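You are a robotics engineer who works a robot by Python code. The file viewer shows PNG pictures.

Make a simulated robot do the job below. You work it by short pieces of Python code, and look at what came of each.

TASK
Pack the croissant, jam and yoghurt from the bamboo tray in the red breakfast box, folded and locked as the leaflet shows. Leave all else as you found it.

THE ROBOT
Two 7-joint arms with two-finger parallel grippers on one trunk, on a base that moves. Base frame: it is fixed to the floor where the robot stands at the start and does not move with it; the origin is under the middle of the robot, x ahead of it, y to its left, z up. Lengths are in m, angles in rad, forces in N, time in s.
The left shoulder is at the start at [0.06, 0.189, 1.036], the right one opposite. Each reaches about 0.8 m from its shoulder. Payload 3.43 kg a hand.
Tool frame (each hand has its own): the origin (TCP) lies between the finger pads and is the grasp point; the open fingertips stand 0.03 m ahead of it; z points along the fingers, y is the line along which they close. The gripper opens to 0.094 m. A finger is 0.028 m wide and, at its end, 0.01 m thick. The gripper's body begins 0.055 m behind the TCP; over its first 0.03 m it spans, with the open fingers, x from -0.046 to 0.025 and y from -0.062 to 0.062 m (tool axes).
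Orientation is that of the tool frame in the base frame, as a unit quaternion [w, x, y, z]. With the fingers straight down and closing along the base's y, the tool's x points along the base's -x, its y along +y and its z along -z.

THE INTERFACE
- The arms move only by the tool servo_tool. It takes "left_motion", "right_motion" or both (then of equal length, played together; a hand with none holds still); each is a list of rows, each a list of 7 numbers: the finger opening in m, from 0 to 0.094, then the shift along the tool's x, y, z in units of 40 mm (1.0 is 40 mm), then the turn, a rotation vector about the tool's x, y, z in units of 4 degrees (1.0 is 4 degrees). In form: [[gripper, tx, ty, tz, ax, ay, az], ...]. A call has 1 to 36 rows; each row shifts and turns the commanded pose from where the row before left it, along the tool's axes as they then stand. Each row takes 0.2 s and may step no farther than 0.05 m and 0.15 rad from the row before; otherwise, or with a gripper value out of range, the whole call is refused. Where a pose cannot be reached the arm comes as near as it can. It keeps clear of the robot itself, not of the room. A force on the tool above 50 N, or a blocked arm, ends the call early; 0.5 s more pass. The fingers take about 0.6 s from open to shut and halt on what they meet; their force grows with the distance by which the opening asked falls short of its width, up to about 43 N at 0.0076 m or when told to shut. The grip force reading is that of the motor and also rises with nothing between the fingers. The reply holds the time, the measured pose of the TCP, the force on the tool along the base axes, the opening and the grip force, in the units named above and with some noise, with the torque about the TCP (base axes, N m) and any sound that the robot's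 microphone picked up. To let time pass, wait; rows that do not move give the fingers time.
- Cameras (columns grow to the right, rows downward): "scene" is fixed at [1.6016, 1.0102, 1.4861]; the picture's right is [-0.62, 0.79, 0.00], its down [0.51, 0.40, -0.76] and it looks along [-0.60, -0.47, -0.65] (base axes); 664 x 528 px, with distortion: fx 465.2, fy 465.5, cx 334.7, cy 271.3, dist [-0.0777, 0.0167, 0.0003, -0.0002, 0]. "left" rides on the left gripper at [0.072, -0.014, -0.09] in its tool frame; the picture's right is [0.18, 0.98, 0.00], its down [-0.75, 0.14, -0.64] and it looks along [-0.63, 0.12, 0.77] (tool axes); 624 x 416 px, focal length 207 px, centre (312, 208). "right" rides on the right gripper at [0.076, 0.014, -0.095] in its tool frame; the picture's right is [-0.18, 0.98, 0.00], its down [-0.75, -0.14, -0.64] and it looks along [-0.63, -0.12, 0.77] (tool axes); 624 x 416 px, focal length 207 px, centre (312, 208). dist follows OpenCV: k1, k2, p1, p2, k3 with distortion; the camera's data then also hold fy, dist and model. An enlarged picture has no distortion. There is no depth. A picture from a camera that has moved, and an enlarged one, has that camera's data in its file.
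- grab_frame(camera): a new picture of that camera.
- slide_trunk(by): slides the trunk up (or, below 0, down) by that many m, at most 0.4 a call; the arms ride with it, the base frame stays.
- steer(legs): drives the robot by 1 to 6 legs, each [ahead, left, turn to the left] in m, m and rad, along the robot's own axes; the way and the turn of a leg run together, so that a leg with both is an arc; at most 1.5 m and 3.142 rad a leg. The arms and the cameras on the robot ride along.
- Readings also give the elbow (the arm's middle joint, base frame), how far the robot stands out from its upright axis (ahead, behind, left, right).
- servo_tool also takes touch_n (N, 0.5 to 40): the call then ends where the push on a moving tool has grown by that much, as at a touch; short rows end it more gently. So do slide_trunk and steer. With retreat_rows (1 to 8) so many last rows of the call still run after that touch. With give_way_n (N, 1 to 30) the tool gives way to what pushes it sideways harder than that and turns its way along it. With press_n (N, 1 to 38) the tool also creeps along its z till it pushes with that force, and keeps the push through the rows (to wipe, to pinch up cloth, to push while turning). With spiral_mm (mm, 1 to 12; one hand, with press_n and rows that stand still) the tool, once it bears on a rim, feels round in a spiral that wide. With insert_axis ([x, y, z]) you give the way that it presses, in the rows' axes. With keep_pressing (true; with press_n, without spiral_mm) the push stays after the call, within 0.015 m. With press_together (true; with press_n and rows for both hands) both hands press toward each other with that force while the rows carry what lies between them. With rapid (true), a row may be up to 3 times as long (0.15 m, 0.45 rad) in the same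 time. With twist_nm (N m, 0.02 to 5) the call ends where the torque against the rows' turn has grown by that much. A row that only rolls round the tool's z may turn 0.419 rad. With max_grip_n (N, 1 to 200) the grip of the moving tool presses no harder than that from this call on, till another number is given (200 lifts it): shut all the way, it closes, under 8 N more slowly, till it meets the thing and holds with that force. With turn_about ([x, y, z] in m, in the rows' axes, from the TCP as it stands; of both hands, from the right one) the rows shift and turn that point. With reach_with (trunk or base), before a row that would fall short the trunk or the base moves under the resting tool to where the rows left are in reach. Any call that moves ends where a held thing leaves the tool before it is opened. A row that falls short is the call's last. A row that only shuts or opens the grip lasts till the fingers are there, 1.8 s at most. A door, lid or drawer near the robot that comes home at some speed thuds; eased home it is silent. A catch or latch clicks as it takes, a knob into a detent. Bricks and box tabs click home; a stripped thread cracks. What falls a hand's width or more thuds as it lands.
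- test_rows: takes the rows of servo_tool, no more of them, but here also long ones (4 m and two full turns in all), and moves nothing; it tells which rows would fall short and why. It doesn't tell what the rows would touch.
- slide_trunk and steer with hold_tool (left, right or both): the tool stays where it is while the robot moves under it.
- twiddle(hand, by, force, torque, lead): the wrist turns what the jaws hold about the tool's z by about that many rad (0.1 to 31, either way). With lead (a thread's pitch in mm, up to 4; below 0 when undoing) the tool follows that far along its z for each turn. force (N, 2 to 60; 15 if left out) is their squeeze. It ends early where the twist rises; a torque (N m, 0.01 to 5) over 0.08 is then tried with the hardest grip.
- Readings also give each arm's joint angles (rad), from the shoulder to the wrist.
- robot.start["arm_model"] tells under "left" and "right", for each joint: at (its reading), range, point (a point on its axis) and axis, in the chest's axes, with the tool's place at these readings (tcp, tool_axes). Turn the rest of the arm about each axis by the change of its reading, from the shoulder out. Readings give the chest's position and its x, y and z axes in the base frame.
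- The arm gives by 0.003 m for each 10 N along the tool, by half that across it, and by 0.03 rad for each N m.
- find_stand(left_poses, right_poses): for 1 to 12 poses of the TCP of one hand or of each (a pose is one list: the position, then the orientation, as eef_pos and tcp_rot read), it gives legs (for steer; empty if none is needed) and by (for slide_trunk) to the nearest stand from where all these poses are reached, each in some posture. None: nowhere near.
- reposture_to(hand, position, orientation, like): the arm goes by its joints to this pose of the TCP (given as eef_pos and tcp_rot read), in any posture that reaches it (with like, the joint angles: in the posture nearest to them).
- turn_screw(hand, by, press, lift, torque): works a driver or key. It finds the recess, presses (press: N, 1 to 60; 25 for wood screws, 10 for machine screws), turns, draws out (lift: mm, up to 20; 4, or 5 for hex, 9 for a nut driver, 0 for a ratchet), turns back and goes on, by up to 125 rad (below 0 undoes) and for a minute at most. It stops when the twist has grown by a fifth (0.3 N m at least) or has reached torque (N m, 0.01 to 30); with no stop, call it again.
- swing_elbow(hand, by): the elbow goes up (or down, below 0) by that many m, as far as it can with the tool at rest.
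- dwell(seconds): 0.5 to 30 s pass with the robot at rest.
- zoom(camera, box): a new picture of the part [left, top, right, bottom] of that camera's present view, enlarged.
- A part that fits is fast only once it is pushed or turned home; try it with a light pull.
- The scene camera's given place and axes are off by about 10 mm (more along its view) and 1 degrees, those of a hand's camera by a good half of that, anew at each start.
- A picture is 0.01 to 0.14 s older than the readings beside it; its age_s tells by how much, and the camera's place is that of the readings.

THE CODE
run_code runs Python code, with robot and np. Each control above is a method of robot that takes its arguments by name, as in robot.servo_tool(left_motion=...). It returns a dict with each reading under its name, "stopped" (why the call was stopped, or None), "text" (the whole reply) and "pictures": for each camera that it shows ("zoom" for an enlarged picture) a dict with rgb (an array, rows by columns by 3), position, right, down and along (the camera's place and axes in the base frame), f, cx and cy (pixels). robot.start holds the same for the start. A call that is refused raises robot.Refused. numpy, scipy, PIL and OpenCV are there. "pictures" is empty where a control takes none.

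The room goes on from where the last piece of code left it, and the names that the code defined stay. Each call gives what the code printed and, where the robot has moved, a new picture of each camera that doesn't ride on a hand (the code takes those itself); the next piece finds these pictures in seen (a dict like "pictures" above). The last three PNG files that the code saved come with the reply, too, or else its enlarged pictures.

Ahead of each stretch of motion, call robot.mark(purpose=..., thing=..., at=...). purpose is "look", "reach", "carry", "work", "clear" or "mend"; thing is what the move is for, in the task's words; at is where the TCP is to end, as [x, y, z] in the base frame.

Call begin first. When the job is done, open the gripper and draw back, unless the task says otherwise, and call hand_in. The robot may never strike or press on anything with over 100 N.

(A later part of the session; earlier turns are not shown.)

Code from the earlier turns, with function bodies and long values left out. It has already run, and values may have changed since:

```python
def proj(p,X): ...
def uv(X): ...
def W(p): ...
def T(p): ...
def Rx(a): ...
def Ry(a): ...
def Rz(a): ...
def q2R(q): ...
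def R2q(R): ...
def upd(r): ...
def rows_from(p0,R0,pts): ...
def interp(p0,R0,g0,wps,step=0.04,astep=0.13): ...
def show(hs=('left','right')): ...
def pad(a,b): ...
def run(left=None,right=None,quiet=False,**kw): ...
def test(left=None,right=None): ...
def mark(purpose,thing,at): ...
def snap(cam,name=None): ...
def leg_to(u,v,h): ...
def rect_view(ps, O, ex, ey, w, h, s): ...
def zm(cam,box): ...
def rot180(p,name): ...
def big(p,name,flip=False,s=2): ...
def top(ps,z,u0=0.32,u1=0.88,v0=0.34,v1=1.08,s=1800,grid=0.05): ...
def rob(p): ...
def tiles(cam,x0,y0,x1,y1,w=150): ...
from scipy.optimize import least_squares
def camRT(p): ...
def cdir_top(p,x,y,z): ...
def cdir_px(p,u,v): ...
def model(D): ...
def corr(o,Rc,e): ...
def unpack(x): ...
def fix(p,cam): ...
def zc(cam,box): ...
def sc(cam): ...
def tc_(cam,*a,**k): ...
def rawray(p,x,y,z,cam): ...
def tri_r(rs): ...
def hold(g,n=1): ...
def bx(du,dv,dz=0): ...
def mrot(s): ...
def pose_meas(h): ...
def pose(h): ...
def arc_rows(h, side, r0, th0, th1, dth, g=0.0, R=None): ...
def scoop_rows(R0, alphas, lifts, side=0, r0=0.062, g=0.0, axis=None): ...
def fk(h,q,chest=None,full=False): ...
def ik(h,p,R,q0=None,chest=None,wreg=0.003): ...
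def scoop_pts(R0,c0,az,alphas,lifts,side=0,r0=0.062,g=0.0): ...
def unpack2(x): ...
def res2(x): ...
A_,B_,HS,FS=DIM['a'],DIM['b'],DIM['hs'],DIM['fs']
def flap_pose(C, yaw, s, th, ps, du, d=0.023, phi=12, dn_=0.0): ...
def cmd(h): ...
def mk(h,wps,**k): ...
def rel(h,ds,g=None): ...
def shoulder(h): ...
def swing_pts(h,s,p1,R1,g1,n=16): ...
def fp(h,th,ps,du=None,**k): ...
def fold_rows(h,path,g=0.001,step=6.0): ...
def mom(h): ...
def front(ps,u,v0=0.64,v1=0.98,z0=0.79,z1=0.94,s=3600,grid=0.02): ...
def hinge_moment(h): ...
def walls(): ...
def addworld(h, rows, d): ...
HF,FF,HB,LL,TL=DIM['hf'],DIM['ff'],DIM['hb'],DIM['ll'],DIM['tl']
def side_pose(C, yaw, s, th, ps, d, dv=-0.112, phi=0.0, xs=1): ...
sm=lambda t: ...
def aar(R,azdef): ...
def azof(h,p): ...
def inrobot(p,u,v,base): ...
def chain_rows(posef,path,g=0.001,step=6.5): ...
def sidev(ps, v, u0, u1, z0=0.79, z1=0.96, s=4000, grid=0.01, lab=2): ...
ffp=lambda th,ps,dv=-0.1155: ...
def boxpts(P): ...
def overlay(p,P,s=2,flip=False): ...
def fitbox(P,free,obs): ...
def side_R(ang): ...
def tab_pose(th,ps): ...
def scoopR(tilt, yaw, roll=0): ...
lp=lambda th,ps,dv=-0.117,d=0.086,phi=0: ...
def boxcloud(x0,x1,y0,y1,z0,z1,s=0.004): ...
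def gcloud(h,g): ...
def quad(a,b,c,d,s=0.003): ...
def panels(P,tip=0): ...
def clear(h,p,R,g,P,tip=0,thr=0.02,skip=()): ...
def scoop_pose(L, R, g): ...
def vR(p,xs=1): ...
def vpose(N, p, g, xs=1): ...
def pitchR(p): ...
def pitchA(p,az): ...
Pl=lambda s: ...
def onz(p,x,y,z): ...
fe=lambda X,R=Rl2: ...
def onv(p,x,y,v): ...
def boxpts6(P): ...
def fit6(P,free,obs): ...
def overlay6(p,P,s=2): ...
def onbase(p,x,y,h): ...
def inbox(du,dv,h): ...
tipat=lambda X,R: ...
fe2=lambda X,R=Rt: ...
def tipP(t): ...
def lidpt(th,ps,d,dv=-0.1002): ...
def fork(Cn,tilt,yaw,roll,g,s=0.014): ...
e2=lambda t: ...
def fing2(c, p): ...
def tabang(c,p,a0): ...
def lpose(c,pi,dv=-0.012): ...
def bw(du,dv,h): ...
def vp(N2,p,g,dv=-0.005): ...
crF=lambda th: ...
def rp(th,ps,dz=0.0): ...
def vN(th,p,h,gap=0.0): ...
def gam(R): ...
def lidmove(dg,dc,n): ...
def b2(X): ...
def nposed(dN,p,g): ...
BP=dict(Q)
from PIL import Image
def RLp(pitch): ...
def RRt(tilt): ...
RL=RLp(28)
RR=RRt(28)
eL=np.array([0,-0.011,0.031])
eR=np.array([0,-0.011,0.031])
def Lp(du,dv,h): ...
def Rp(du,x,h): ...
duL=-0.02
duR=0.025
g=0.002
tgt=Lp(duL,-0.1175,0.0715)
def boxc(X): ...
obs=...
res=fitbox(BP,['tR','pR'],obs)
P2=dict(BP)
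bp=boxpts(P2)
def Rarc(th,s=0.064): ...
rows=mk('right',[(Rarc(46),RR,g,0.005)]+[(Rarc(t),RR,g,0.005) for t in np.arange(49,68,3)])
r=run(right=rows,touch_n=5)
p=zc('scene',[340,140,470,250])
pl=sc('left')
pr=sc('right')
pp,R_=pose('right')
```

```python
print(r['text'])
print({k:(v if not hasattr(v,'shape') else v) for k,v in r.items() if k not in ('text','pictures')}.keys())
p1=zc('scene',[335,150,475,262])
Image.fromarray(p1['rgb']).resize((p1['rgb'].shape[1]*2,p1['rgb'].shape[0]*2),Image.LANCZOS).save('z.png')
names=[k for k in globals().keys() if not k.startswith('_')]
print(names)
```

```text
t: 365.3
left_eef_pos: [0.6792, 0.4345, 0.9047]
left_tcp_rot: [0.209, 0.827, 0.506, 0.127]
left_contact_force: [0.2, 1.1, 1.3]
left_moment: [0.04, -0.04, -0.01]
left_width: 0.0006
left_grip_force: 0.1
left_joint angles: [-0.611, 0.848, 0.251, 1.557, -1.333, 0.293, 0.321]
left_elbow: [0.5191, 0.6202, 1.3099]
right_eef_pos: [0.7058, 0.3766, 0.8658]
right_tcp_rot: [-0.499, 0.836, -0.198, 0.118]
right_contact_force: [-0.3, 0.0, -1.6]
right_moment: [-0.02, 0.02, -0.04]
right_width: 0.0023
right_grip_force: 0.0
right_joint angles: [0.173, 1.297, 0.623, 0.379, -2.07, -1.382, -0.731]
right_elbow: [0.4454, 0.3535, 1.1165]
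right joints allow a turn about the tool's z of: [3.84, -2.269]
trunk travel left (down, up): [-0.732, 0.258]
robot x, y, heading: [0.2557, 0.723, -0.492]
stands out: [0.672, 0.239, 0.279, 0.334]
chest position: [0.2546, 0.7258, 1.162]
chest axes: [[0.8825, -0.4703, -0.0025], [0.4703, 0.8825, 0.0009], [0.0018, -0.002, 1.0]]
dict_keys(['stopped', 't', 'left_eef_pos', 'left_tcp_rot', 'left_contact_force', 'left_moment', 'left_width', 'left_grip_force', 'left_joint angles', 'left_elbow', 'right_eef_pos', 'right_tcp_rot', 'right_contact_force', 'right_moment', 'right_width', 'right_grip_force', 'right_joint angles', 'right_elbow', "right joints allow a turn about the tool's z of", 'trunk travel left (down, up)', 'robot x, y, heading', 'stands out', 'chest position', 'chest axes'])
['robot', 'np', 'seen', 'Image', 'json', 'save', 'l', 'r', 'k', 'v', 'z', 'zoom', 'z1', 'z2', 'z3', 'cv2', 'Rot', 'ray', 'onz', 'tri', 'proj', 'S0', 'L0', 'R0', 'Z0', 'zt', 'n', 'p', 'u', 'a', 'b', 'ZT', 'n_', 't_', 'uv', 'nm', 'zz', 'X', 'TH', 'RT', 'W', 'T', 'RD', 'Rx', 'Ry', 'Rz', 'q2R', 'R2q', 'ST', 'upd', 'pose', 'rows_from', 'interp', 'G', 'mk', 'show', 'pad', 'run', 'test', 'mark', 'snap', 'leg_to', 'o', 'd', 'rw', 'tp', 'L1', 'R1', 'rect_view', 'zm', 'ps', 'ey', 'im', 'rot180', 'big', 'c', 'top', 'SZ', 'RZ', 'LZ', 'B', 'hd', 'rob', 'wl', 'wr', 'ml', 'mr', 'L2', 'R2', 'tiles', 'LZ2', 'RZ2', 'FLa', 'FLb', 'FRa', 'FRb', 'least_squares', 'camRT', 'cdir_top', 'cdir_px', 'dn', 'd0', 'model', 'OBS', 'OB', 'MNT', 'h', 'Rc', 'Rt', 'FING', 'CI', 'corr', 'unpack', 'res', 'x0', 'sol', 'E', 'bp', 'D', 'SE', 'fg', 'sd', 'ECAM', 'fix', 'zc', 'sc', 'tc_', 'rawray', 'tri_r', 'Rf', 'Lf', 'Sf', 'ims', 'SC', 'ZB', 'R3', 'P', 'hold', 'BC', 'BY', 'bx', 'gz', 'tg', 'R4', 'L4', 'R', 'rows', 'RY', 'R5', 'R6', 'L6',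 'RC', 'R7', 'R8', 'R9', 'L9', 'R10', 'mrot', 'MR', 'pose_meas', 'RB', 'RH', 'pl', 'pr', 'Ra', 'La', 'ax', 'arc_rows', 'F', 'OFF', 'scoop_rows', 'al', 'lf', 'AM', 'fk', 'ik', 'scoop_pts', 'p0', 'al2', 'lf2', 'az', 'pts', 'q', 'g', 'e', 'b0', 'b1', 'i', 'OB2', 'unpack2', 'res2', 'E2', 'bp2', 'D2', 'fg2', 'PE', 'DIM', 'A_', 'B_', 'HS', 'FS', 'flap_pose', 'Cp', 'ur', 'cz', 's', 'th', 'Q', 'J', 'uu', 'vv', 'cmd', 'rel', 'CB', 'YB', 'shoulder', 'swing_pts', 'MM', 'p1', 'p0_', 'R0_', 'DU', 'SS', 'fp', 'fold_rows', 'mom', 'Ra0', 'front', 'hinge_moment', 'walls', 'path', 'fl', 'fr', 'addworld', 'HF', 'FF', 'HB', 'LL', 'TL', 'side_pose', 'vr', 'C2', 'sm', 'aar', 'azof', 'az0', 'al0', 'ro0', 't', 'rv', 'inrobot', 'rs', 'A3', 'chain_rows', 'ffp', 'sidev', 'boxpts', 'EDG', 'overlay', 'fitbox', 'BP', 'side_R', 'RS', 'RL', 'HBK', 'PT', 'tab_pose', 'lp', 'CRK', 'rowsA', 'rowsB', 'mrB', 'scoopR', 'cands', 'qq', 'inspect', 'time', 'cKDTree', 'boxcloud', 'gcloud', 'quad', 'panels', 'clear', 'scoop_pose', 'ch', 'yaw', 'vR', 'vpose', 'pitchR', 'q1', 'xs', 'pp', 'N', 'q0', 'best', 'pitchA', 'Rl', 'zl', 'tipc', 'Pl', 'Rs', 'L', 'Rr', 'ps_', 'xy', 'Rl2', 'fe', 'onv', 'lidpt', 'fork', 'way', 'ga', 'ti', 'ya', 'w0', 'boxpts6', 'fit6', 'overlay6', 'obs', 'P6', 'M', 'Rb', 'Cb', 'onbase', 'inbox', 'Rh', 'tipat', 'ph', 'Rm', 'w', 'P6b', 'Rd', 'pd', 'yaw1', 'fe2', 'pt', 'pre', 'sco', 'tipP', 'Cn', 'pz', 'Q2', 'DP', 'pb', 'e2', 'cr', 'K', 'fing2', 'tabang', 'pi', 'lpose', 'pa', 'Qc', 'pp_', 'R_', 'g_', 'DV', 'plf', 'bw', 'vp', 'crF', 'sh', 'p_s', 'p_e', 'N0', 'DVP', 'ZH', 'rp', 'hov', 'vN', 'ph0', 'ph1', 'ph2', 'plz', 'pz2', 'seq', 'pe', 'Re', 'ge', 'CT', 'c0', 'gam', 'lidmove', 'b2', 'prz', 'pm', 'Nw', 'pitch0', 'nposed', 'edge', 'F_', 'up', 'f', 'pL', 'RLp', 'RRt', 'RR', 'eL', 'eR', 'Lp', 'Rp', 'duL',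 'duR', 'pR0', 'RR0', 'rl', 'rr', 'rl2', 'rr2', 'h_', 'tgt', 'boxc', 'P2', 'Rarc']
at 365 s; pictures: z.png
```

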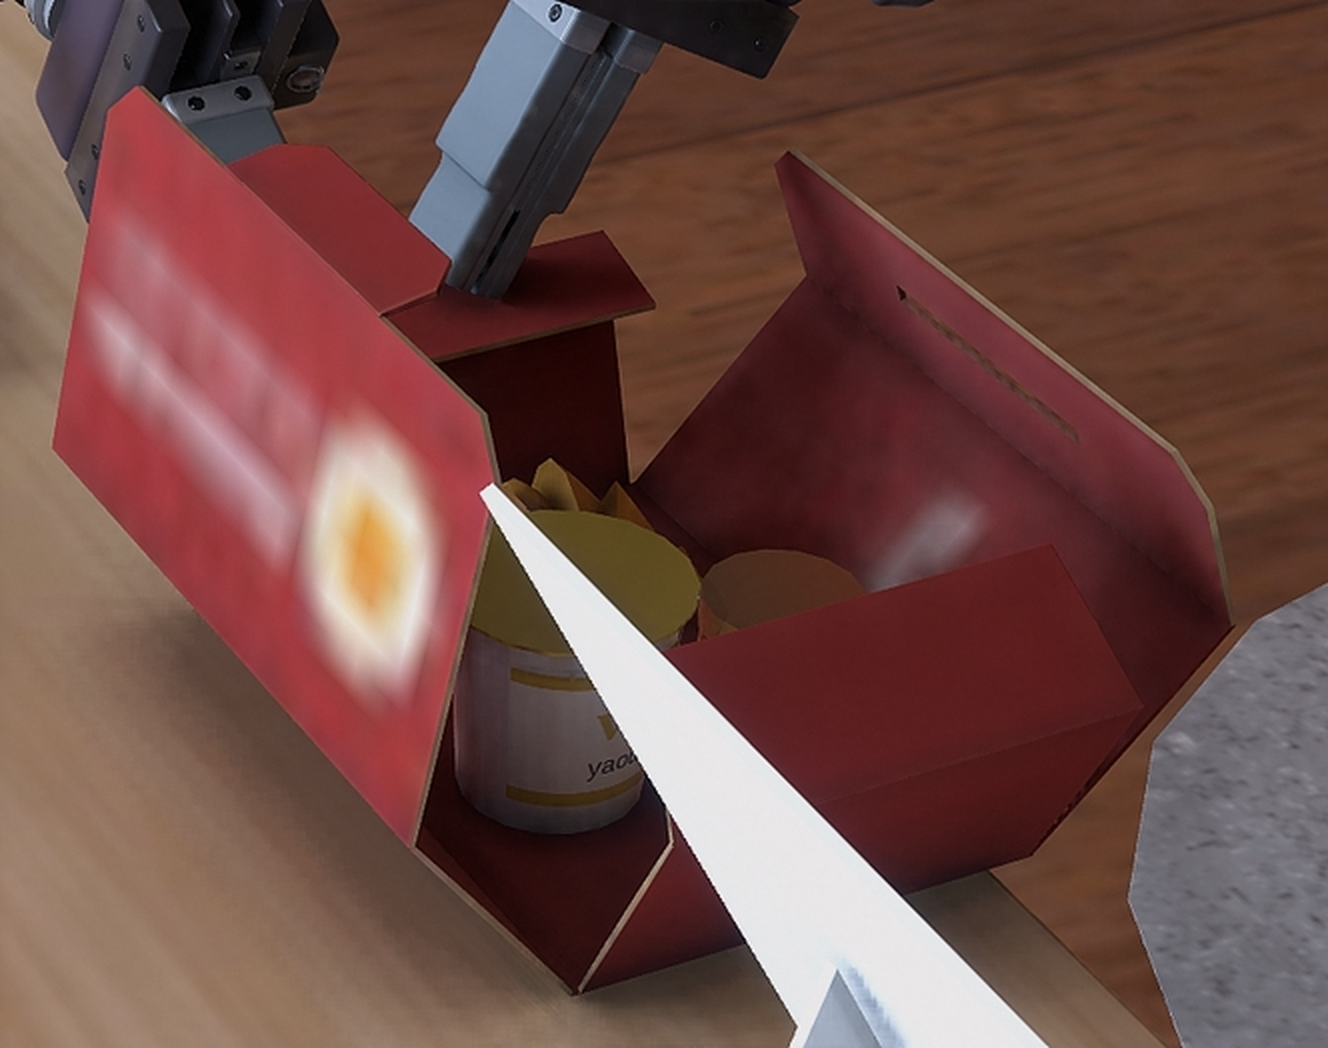

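```python
obs=[(p1,2,{'lidcR':(53,447),'lidcL':(414,847),'BL':(578,993),'crBL':(669,843),'crFL':(1141,706),'tipFL':(1053,545),'FL':(1031,855),'ffcL':(1232,625),'ff1L':(1210,500),'ff2L':(1174,448),'ff2R':(790,151),'ff1R':(776,165),'ffcR':(806,276),'crFR':(604,231),'tipFR':(655,306),'lid2R':(138,87),'lid1R':(108,110),'lid2L':(484,412),'tabrL':(383,315),'tabsL':(442,290),'tabtL':(449,265),'tabtR':(328,147),'tabsR':(283,144)})]
P0=dict(BP); P0.update(tF=45,pF=50,tB=40,pB=50,pL=75,tR=67,pR=108)
res=fitbox(P0,['cu','cv','yaw','tL','pL','tR','pR','tF','pF','tB','pB','xB'],obs)
BP=dict(res)
Image.fromarray(overlay(p1,BP)).save('z.png')
Image.fromarray(overlay(pl,BP)).save('l.png')
Image.fromarray(overlay(pr,BP)).save('r.png')
print('HF FF HB LL TL',HF,FF,HB,LL,TL)
bp=boxpts(BP)
for k in bp: print(k,boxc(bp[k]).round(4))
```

```text
{'cu': 0.4179, 'cv': 0.8195, 'yaw': 1.7892, 'tL': 65.0671, 'pL': 71.4519, 'tR': 69.7238, 'pR': 108.3987, 'tF': 46.9188, 'pF': 65.3902, 'tB': 50.4633, 'pB': 48.5702, 'xB': 71.2583} rms mm 0.44
HF FF HB LL TL 0.07808178911828713 0.055570636901836945 0.08012839975647634 0.11060314582340222 0.02398526982754144
BL [0.0693 0.1002 0.    ]
crBL [0.0678 0.1319 0.0682]
tipBL [0.0582 0.0995 0.099 ]
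FL [-0.0693  0.1002  0.    ]
crFL [-0.0678  0.1319  0.0682]
tipFL [-0.0582  0.0995  0.099 ]
ffcL [-0.1227  0.1002  0.057 ]
ff1L [-0.106   0.1002  0.0976]
ff2L [-0.1016  0.0885  0.1084]
sl1L [-0.1127  0.0416  0.0814]
sl2L [-0.1105  0.0416  0.0866]
lidcL [0.1204 0.1002 0.0618]
lid1L [0.1048 0.1002 0.1595]
lid2L [0.103  0.0885 0.171 ]
tabrL [0.103  0.0401 0.171 ]
tabsL [0.0878 0.0401 0.1736]
tabtL [0.0793 0.0315 0.1751]
BR [ 0.0693 -0.1002  0.    ]
crBR [ 0.0678 -0.1263  0.0706]
tipBR [ 0.0582 -0.0816  0.0721]
FR [-0.0693 -0.1002  0.    ]
crFR [-0.0678 -0.1263  0.0706]
tipFR [-0.0582 -0.0816  0.0721]
ffcR [-0.1227 -0.1002  0.057 ]
ff1R [-0.106  -0.1002  0.0976]
ff2R [-0.1016 -0.0885  0.1084]
sl1R [-0.1127 -0.0416  0.0814]
sl2R [-0.1105 -0.0416  0.0866]
lidcR [ 0.1204 -0.1002  0.0618]
lid1R [ 0.1048 -0.1002  0.1595]
lid2R [ 0.103  -0.0885  0.171 ]
tabrR [ 0.103  -0.0401  0.171 ]
tabsR [ 0.0878 -0.0401  0.1736]
tabtR [ 0.0793 -0.0315  0.1751]
at 365 s; pictures: z.png, l.png, r.png
```

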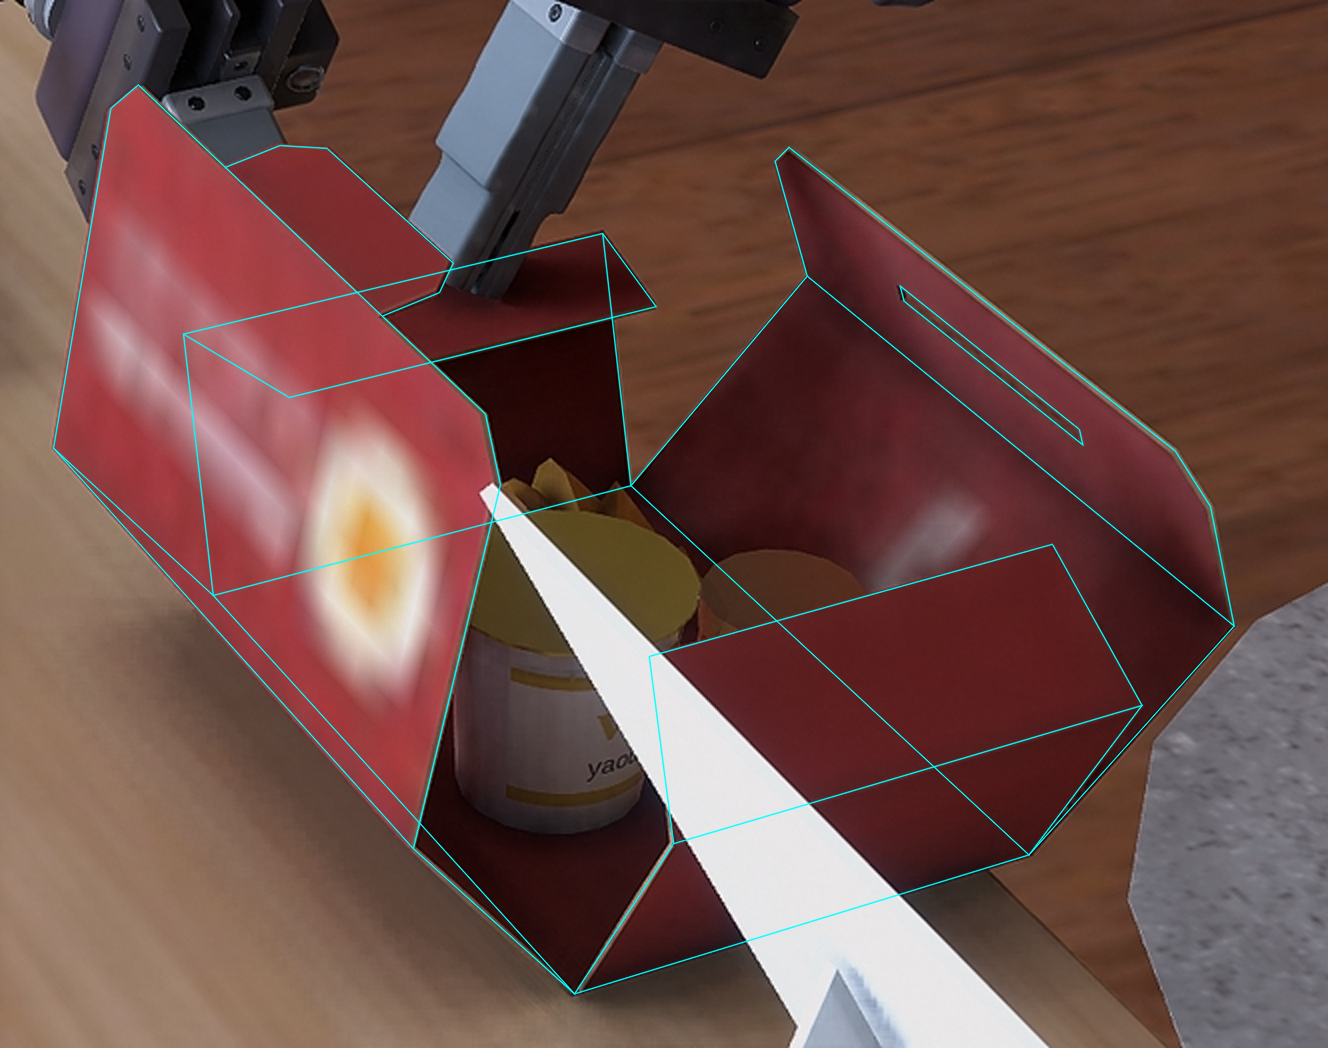

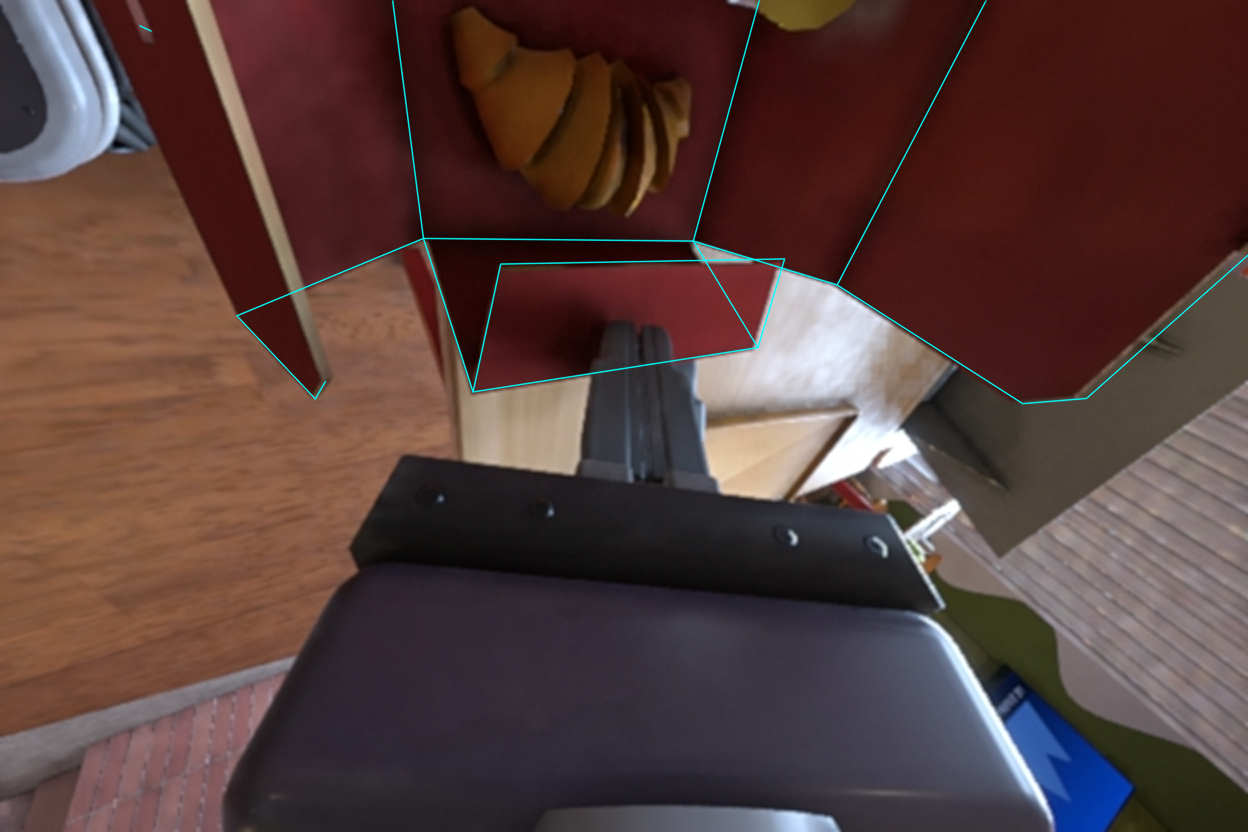

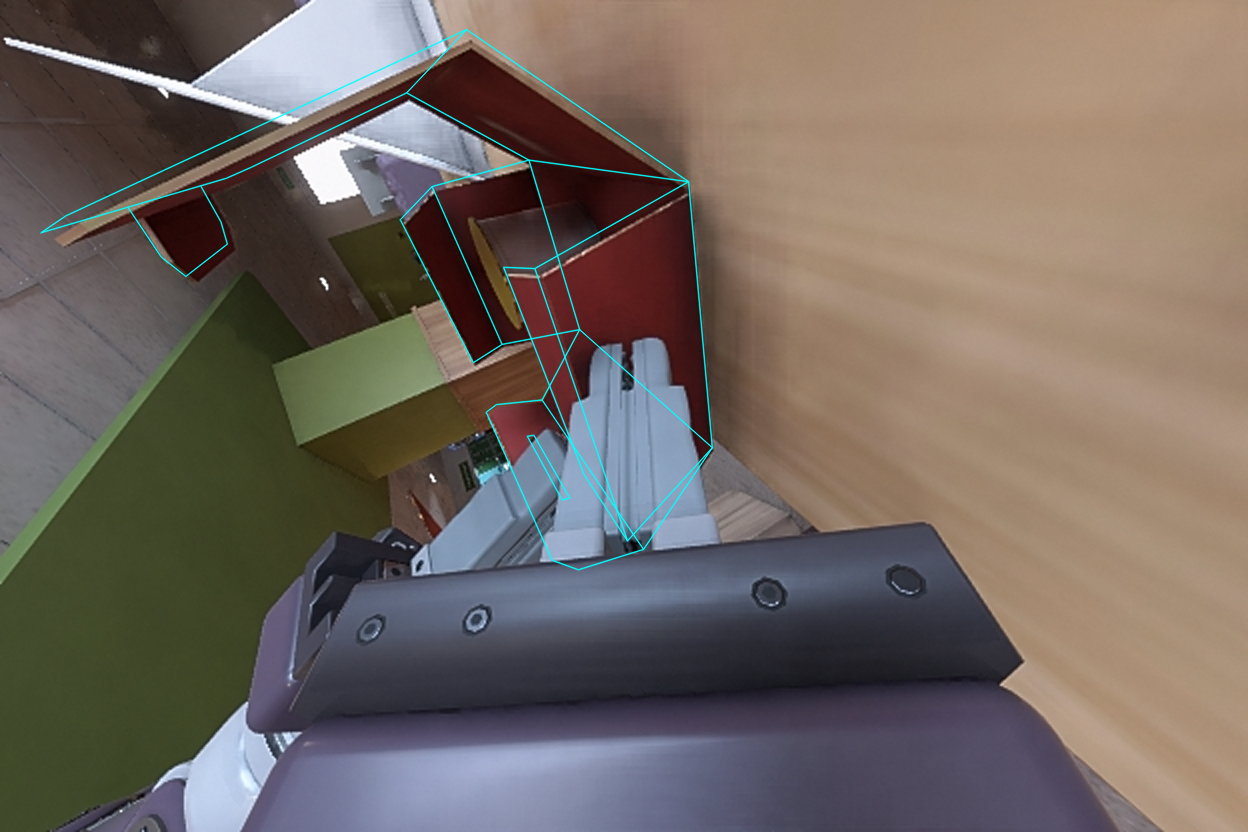

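```python
pa_=zc('scene',[352,172,396,196])
pb_=zc('scene',[378,192,440,244])
Image.fromarray(pa_['rgb']).resize((pa_['rgb'].shape[1]*2,pa_['rgb'].shape[0]*2),Image.LANCZOS).save('a.png')
Image.fromarray(pb_['rgb']).resize((pb_['rgb'].shape[1]*2,pb_['rgb'].shape[0]*2),Image.LANCZOS).save('b.png')
pc_=zc('right',[20,70,150,160])
Image.fromarray(pc_['rgb']).resize((pc_['rgb'].shape[1]*2,pc_['rgb'].shape[0]*2),Image.LANCZOS).save('c.png')
print({k:(type(v).__name__) for k,v in pb_.items()})
```

```text
{'position': 'ndarray', 'right': 'ndarray', 'down': 'ndarray', 'along': 'ndarray', 'f': 'float', 'cx': 'float', 'cy': 'float', 'age_s': 'float', 'rgb': 'ndarray'}
at 365 s; pictures: a.png, b.png, c.png
```

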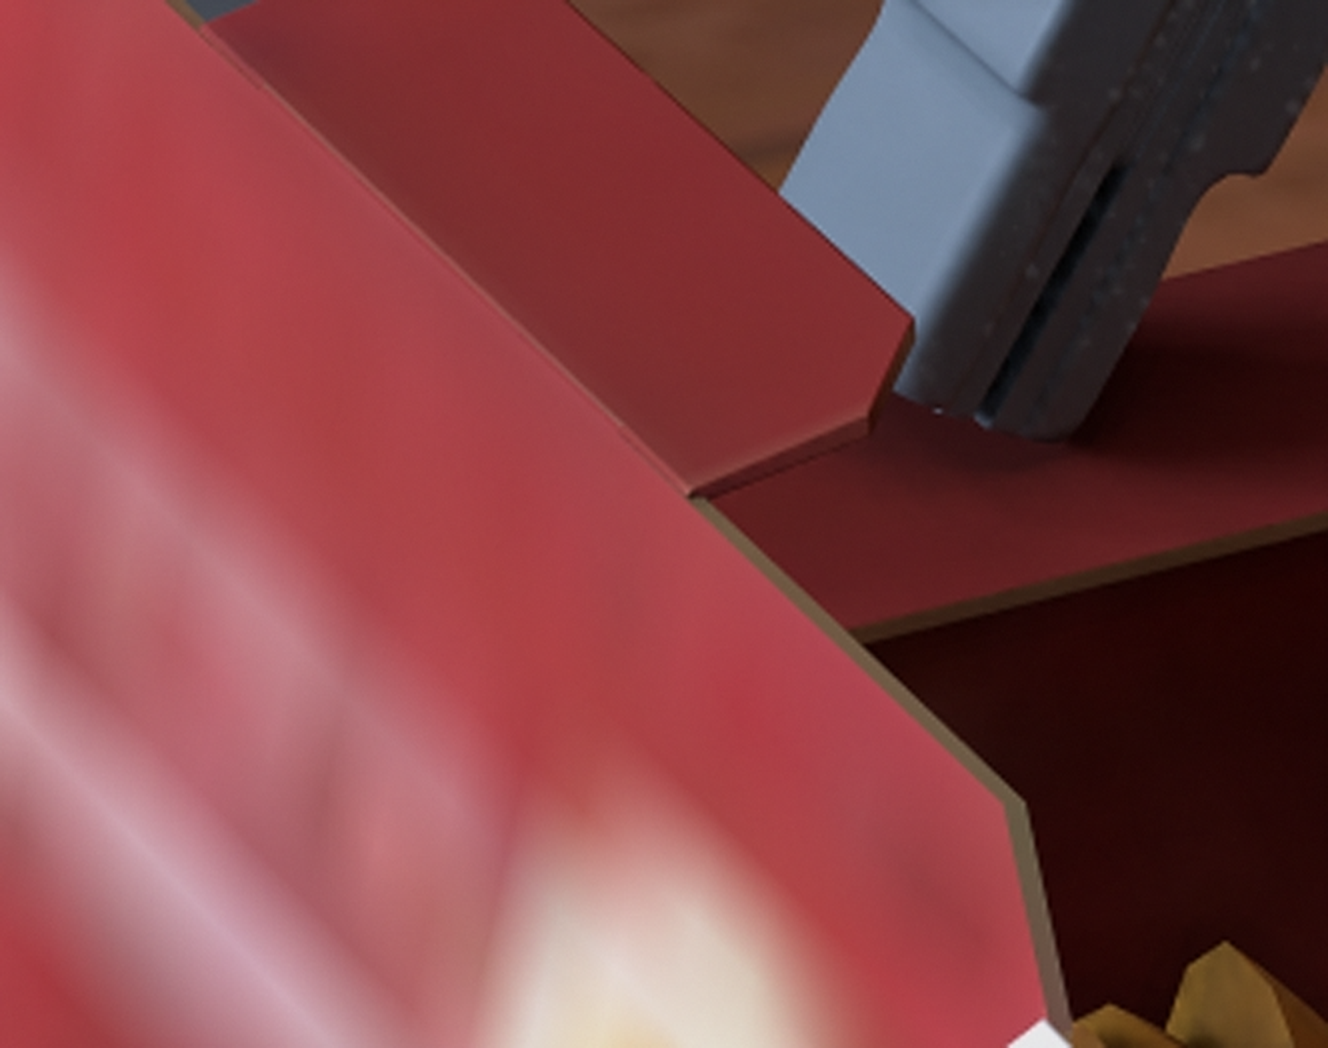

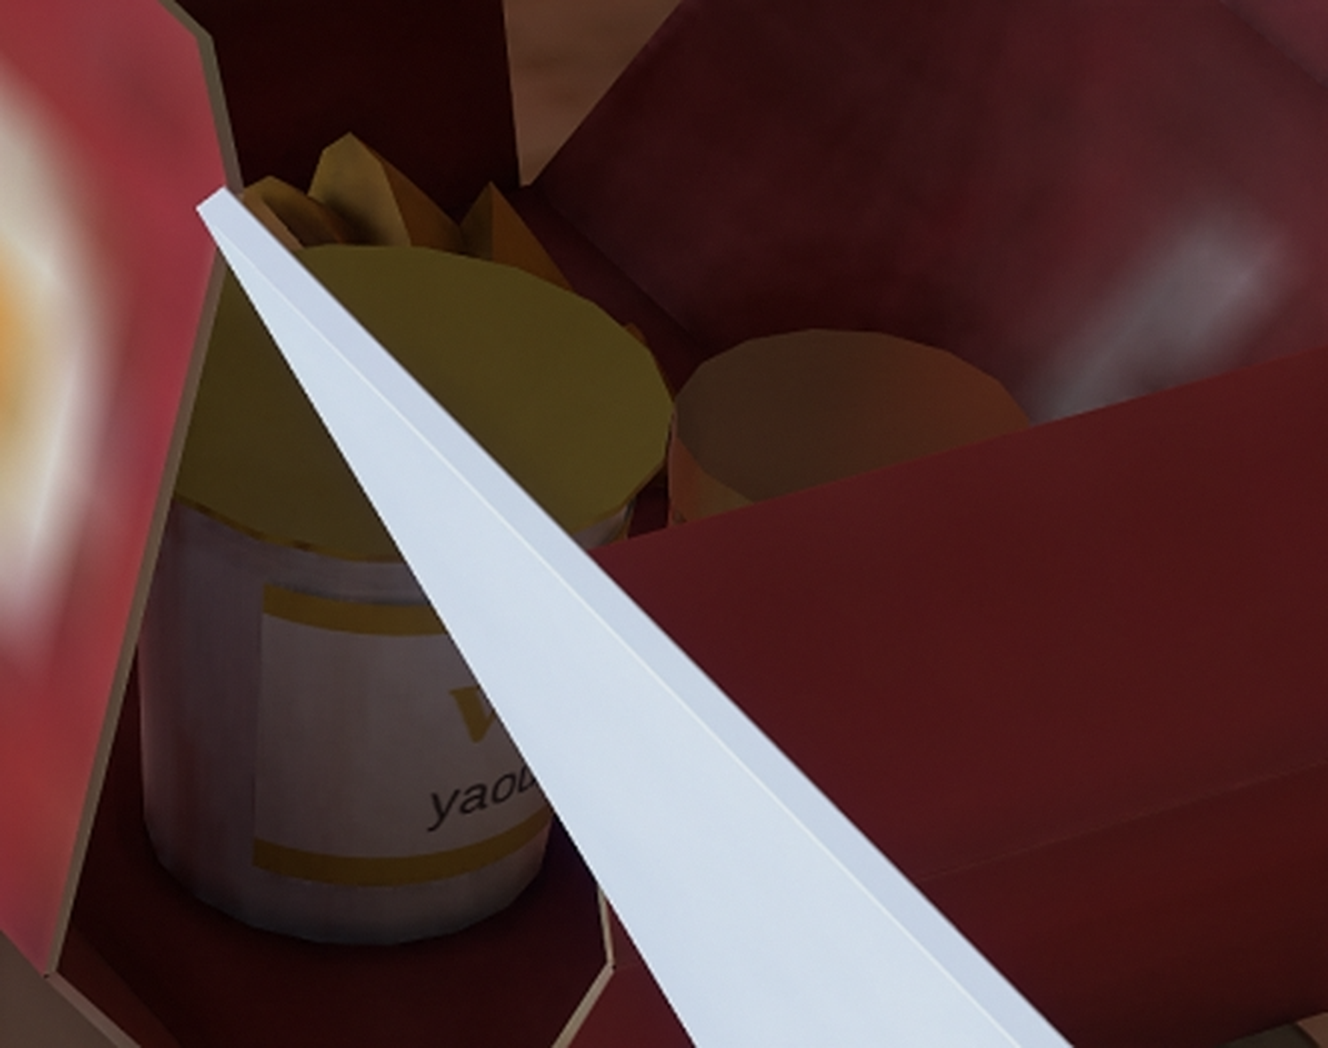

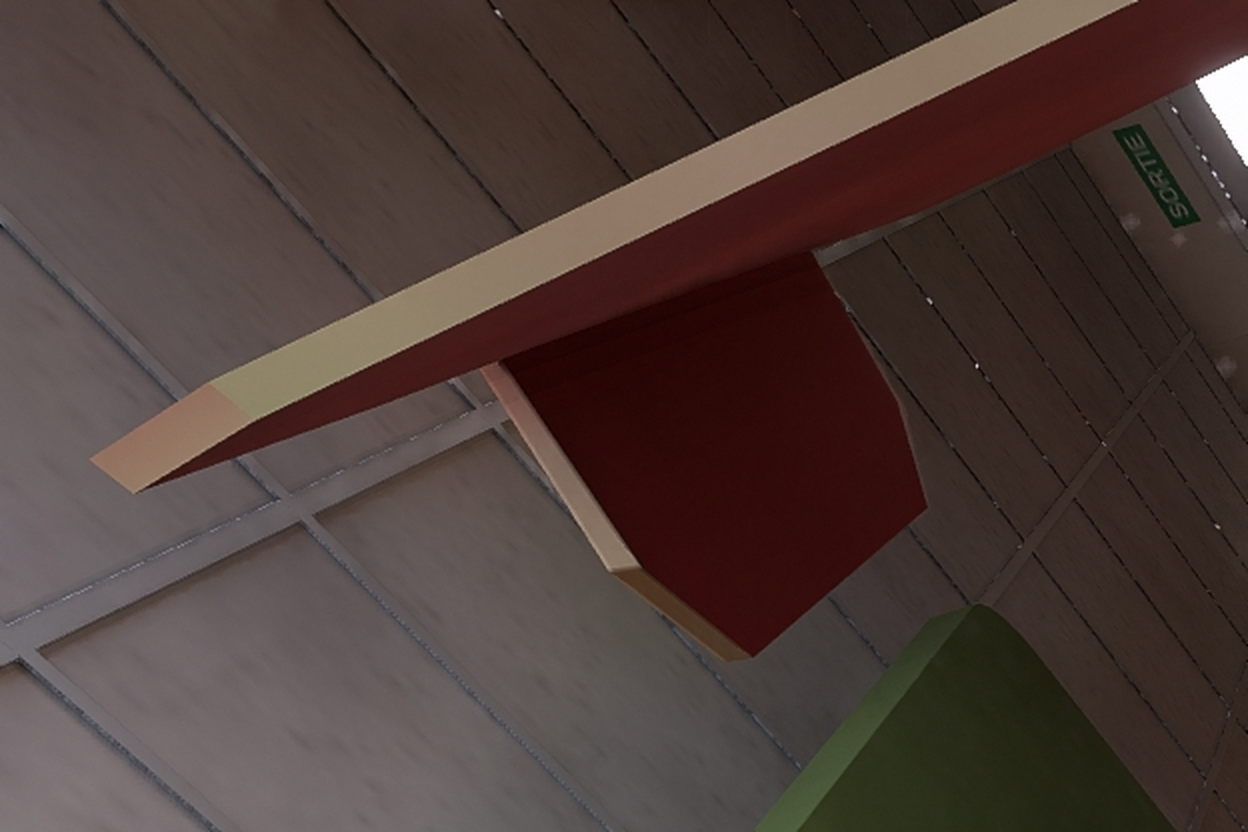

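```python
def bproj(pic,X):  # table point -> 2x pixel
    d=W(X)-pic['position']
    return 2*np.array([pic['cx']+pic['f']*(d@pic['right'])/(d@pic['along']),pic['cy']+pic['f']*(d@pic['down'])/(d@pic['along'])])
def bonh(pic,x,y,h):
    d=pic['along']+(x/2-pic['cx'])/pic['f']*pic['right']+(y/2-pic['cy'])/pic['f']*pic['down']
    o=pic['position']; t=(0.8012+h-o[2])/d[2]
    return boxc(T(o+t*d))
print('check',bproj(p1,boxpts(BP)['BL']),bonh(p1,578,993,0))
top=[(300,247),(430,247),(520,268),(595,300),(650,348),(675,402),(660,465),(620,507),(380,557),(280,540),(180,495)]
bot=[(160,865),(215,912),(285,938),(385,944),(470,928),(530,885)]
def cres(x):
    cu,cv,H,rt,rb=x
    return [np.hypot(*(bonh(pb_,a,b,H)[:2]-[cu,cv]))-rt for a,b in top]+[np.hypot(*(bonh(pb_,a,b,0.001)[:2]-[cu,cv]))-rb for a,b in bot]
s_=least_squares(cres,[0.02,0.05,0.055,0.03,0.025]); print('yoghurt',s_.x.round(4),np.abs(s_.fun).max())
jt=[(675,410),(700,365),(755,338),(820,328),(885,335),(950,355),(1000,385),(1028,420),(700,465),(750,500)]
for H in (0.035,0.04,0.045,0.05):
    pts_=np.array([bonh(pb_,a,b,H)[:2] for a,b in jt])
    s2=least_squares(lambda x:np.hypot(*(pts_-x[:2]).T)-x[2],[-0.03,0.05,0.02]); print('jam',H,s2.x.round(4))
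for (a,b,H) in [(468,8,0.01),(565,210,0.015),(628,216,0.02),(690,90,0.01),(595,55,0.02),(510,167,0.015),(560,150,0.03)]:
    print('cro',bonh(pl,a,b,H).round(3))
```

```text
check [574.0396 993.3472] [0.0684 0.1005 0.    ]
yoghurt [0.0289 0.0186 0.0644 0.0343 0.025 ] 0.000353431511928827
jam 0.035 [-0.0456  0.0111  0.0221]
jam 0.04 [-0.0409  0.0172  0.022 ]
jam 0.045 [-0.0362  0.0234  0.0218]
jam 0.05 [-0.0316  0.0296  0.0216]
cro [-0.05  -0.029  0.01 ]
cro [-0.015 -0.083  0.015]
cro [ 0.013 -0.083  0.02 ]
cro [ 0.038 -0.036  0.01 ]
cro [-0.011 -0.032  0.02 ]
cro [-0.038 -0.069  0.015]
cro [-0.025 -0.059  0.03 ]
at 365 s; pictures: none, as the robot has not moved
```

```python
yaw=BP['yaw']; RL=RLp(28); RR=RRt(28)
def fpt(th,ps,d,off=0.0):
    a=np.radians(th); b=np.radians(th+ps)
    return np.array([-A_-HF*np.cos(a)-d*np.cos(b)-off*np.sin(b), HF*np.sin(a)+d*np.sin(b)-off*np.cos(b)])
def Ea(th,ps):
    s,c=np.sin(np.radians(28)),np.cos(np.radians(28))
    if th+ps<152:
        t=fpt(th,ps,FF,0.001); return t-0.008*np.array([c,s])
    return fpt(th,ps,FF-0.008,0.001)
dva=-0.02
E0=Ea(47,65.4)
w1=[(Lp(-0.019,-0.1175,0.10),RL,g,0.01),(Lp(-0.04,-0.10,0.124),RL,g,0.025),(Lp(E0[0]+0.005,dva-0.01,0.124),RL,g,0.03),(Lp(E0[0]-0.003,dva,E0[1]+0.008),RL,g,0.015)]
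w2=[(Lp(Ea(th,ps)[0],dva,Ea(th,ps)[1]),RL,g,0.02) for th,ps in zip(np.linspace(47,45,13),np.linspace(65.4,137,13))]
print([ (Ea(th,ps)).round(4) for th,ps in zip(np.linspace(47,45,13),np.linspace(65.4,137,13))])
rows=mk('left',w1+w2); print(len(rows)); test(left=rows)
for pp,R_,_,_ in w1+w2[-1:]:
    print(pp.round(3),clear('left',pp,R_,g,BP,thr=0.015))
# later poses by own IK
q0=np.array(r['left_joint angles'])
for nm,pp,R_ in [('leftflap',bw(0.025,0.10,0.108),RLp(10)),('lid start',bw(0.115,0.0,0.19),RLp(10)),('lid b',bw(0.06,0,0.11),RLp(10)),('lid V0',bw(0.10,0,0.12),RLp(-12)),('lid V',bw(0.04,0,0.105),RLp(-12))]:
    print(nm,ik('left',pp,R_,q0))
```

```text
[array([-0.1094,  0.1051]), array([-0.1045,  0.1026]), array([-0.0998,  0.0997]), array([-0.0954,  0.0962]), array([-0.0913,  0.0923]), array([-0.0877,  0.088 ]), array([-0.0845,  0.0834]), array([-0.0818,  0.0785]), array([-0.0799,  0.074 ]), array([-0.0785,  0.0693]), array([-0.0775,  0.0645]), array([-0.077 ,  0.0595]), array([-0.077 ,  0.0546])]
24
every row is in reach
[0.398 0.701 0.934] []
[0.376 0.718 0.958] []
[0.31  0.786 0.958] []
[0.301 0.796 0.947] [('f+', 'fflap', 0.0112), ('f-', 'fflap', 0.0102)]
[0.337 0.797 0.888] [('f+', 'fflap', 0.0086), ('f-', 'fflap', 0.0005)]
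leftflap (array([-0.0635,  0.8828,  0.1675,  1.475 , -0.0393,  0.4412, -1.4407]), np.float64(0.0003889972629055469))
lid start (array([-0.2233,  1.2107, -0.199 ,  0.9882, -0.0528,  0.9499, -1.2889]), np.float64(0.0049369689667627245))
lid b (array([-0.2508,  1.0622,  0.0641,  1.2128, -0.0816,  0.6341, -1.2258]), np.float64(0.00026635684317133265))
lid V0 (array([-0.1999,  1.3245, -0.2135,  1.0436,  0.0557,  0.9499, -1.3648]), np.float64(0.054324623894439074))
lid V (array([-0.2234,  1.2735, -0.2108,  1.2114,  0.0629,  0.9499, -1.3511]), np.float64(0.026735027090419722))
at 365 s; pictures: scene
```

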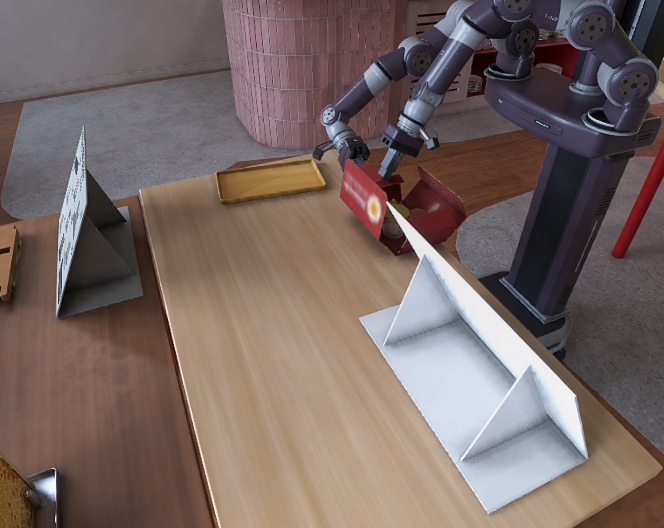

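```python
mark('mend','slotted front flap of the red breakfast box',w1[-1][0])
r=run(left=mk('left',w1),quiet=True)
pp,R_=pose('left'); print('E',boxc(pp+R_@eL).round(4))
mark('work','slotted front flap of the red breakfast box',w2[-1][0])
r=run(left=mk('left',w2),touch_n=10)
pp,R_=pose('left'); print('E',boxc(pp+R_@eL).round(4))
p1=zc('scene',[335,150,475,262]); pl=sc('left')
def sv(pic,name): Image.fromarray(pic['rgb']).resize((pic['rgb'].shape[1]*2,pic['rgb'].shape[0]*2),Image.LANCZOS).save(name)
sv(p1,'z.png'); sv(pl,'l.png')
```

```text
>> left joints allow a turn about the tool's z of: [4.189, -3.142]
E [-0.1126 -0.0189  0.113 ]
left p [0.3368 0.7971 0.8902] z [ 0.466  0.011 -0.885] y [0.884 0.032 0.466] F [ 0.4 -1.2  2. ] w 0.0006 gf 0.1 q [-0.482, 0.358, 0.956, 1.508, -2.023, 0.255, 0.932] elb [0.135 0.851 1.32 ]
t 371.2 base [-0.1139  0.7584] -0.003 chest z 1.1625 stopped None
  >> left joints allow a turn about the tool's z of: [4.363, -3.142]
E [-0.077  -0.0199  0.0564]
at 371 s; pictures: scene, z.png, l.png
```

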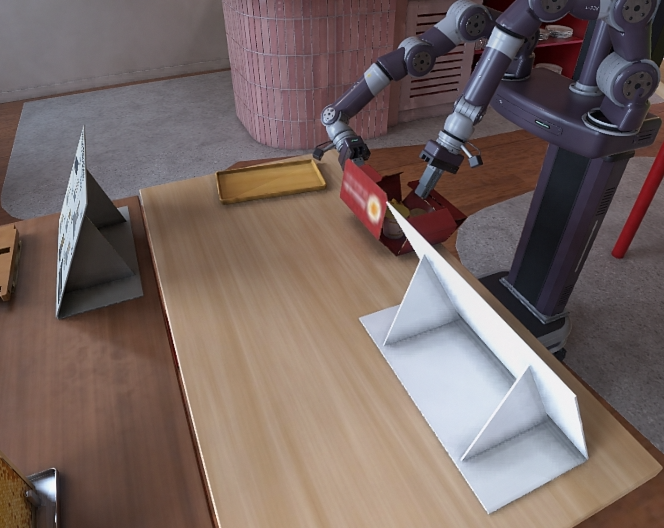

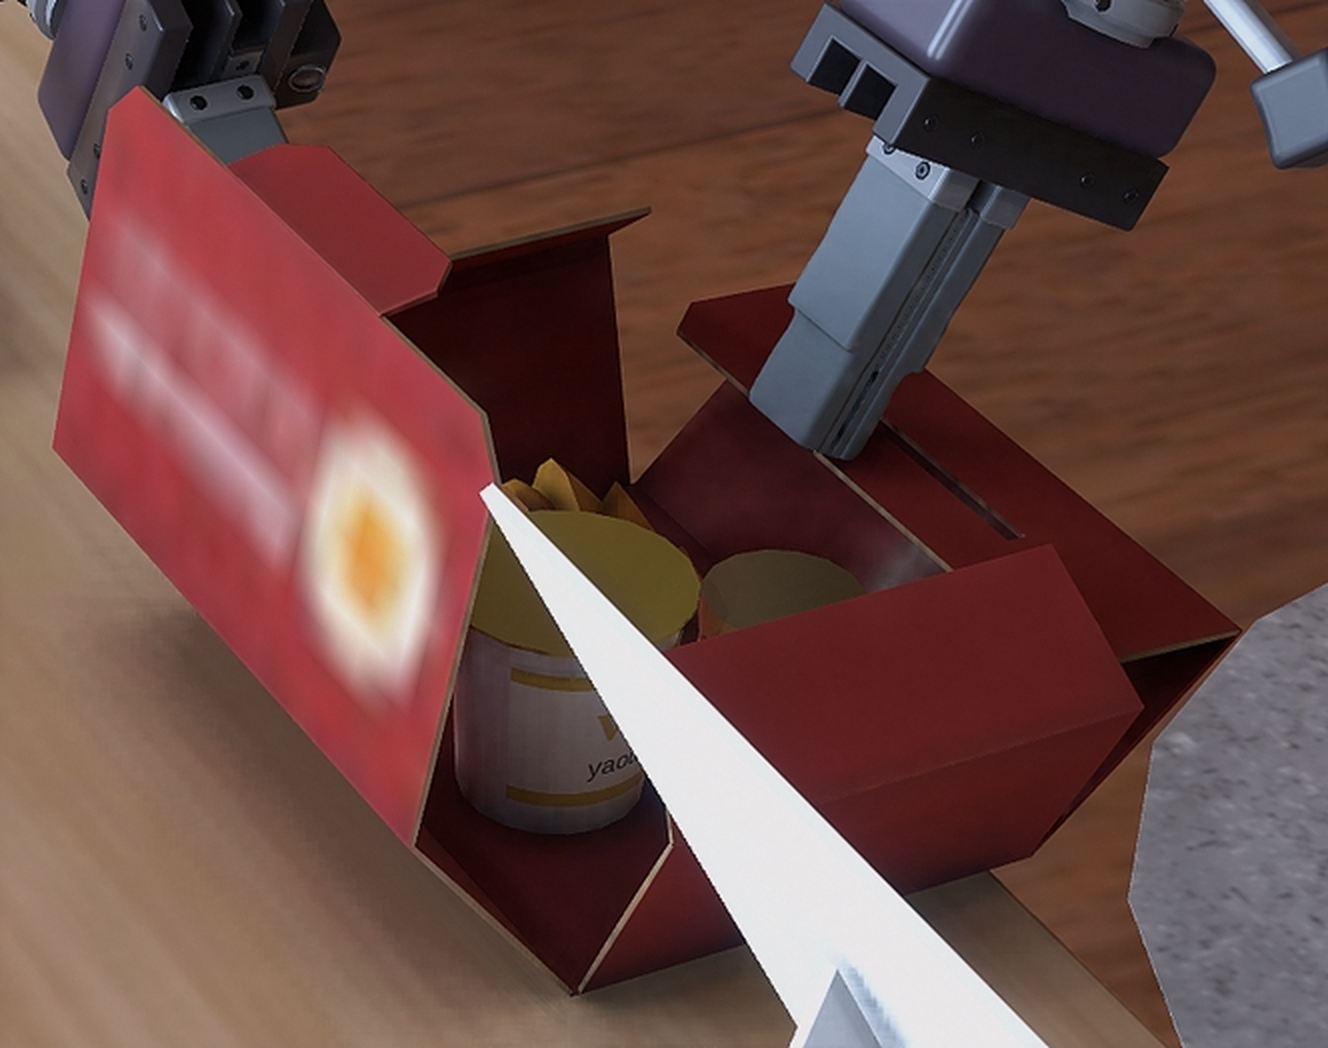

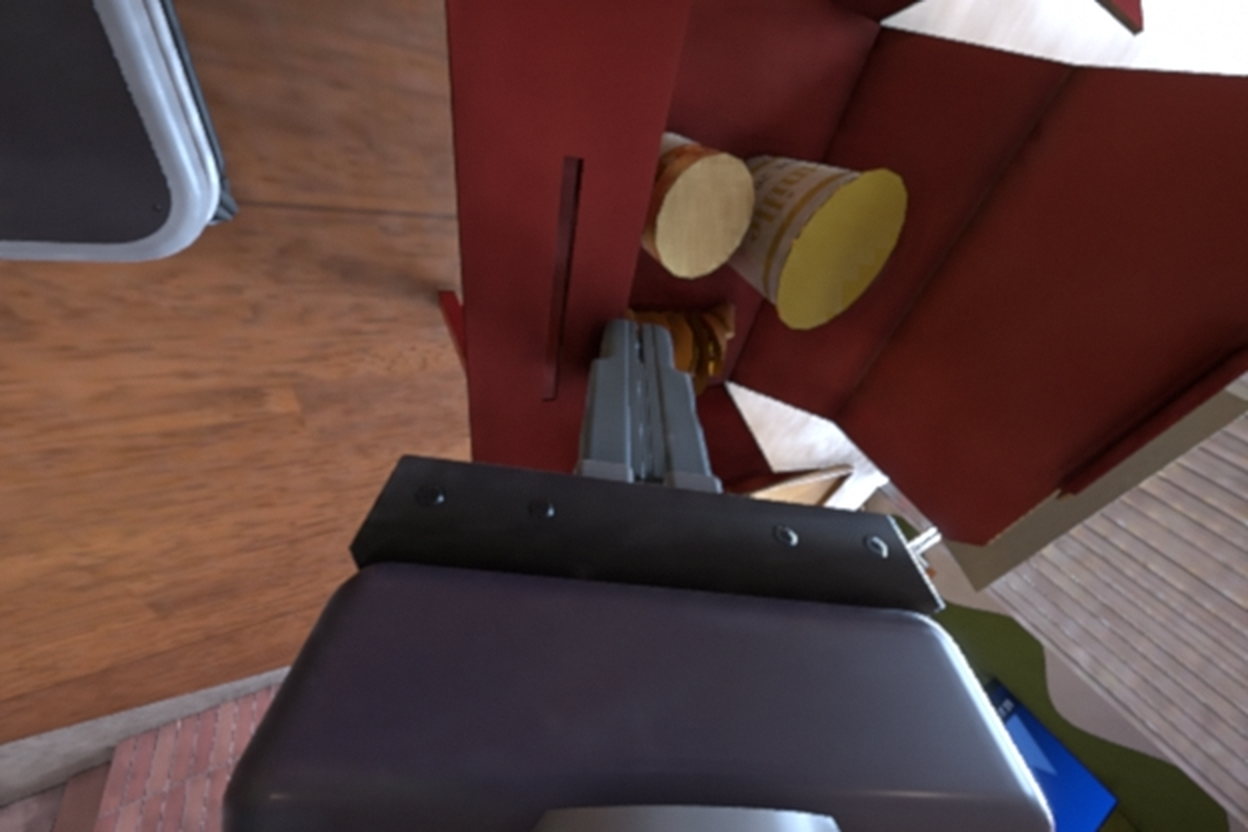

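```python
obs=[(p1,2,{'ffcL':(1241,631),'ff1R':(692,303),'ff2R':(677,333),'tipFR':(650,209),'crFR':(609,234)})]
res=fitbox(BP,['tF','pF','tR','pR'],obs)
def spt(th,ps,d,off=0.0):   # side flap point: outward x, h
    a=np.radians(th); b=np.radians(th+ps)
    return np.array([HS*np.cos(a)+d*np.cos(b)+off*np.sin(b), HS*np.sin(a)+d*np.sin(b)-off*np.cos(b)])
RL10=RLp(12)
def Lp2(du,dv,h,R_): return bw(du,dv,h)-R_@eL
duS=0.012
def Lside(th,ps,d=0.014,dh=0):
    x,h=spt(th,ps,d,0.001)
    return Lp2(duS,B_+x+0.0135,h+dh,RL10)
up=[(Lp(Ea(th,ps)[0],dva,Ea(th,ps)[1]),RL,g,0.02) for th,ps in [(45,120),(46,105),(46,90),(47,75)]]
w3=up+[(Lp(-0.10,0.0,0.12),RL,g,0.02),(Lp2(-0.02,0.10,0.122,RLp(17)),RLp(17),g,0.035),(Lside(65,71.5,dh=0.028),RL10,g,0.025),(Lside(65,71.5,dh=0.006),RL10,g,0.012)]
w4=[(Lside(th,ps),RL10,g,0.02) for th,ps in zip(np.linspace(65,90,10),np.linspace(71.5,88,10))]
rows=mk('left',w3+w4); print(len(rows)); test(left=rows)
for pp,R_,_,_ in w3[4:]+w4[-1:]:
    print(pp.round(3),clear('left',pp,R_,g,dict(BP,pF=78),thr=0.015))
print([spt(th,ps,0.014,0.001).round(4) for th,ps in zip(np.linspace(65,90,10),np.linspace(71.5,88,10))])
```

```text
{'cu': 0.4179, 'cv': 0.8195, 'yaw': 1.7892, 'tL': 65.0671, 'pL': 71.4519, 'tR': 71.6473, 'pR': 70.1931, 'tF': 43.1717, 'pF': 132.4755, 'tB': 50.4633, 'pB': 48.5702, 'xB': 71.2583} rms mm 0.46
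25
every row is in reach
[0.313 0.816 0.954] []
[0.396 0.919 0.956] []
[0.43  0.956 0.94 ] []
[0.43  0.956 0.918] [('f+', 'flapL', 0.0076), ('f-', 'flapL', 0.006)]
[0.431 0.92  0.911] [('f+', 'flapL', 0.0008), ('f-', 'flapL', 0.0007)]
[array([0.0223, 0.0786]), array([0.0182, 0.0792]), array([0.014 , 0.0797]), array([0.0099, 0.0799]), array([0.0058, 0.0799]), array([0.0017, 0.0797]), array([-0.0023,  0.0792]), array([-0.0063,  0.0786]), array([-0.0101,  0.0778]), array([-0.014 ,  0.0767])]
at 371 s; pictures: scene
```

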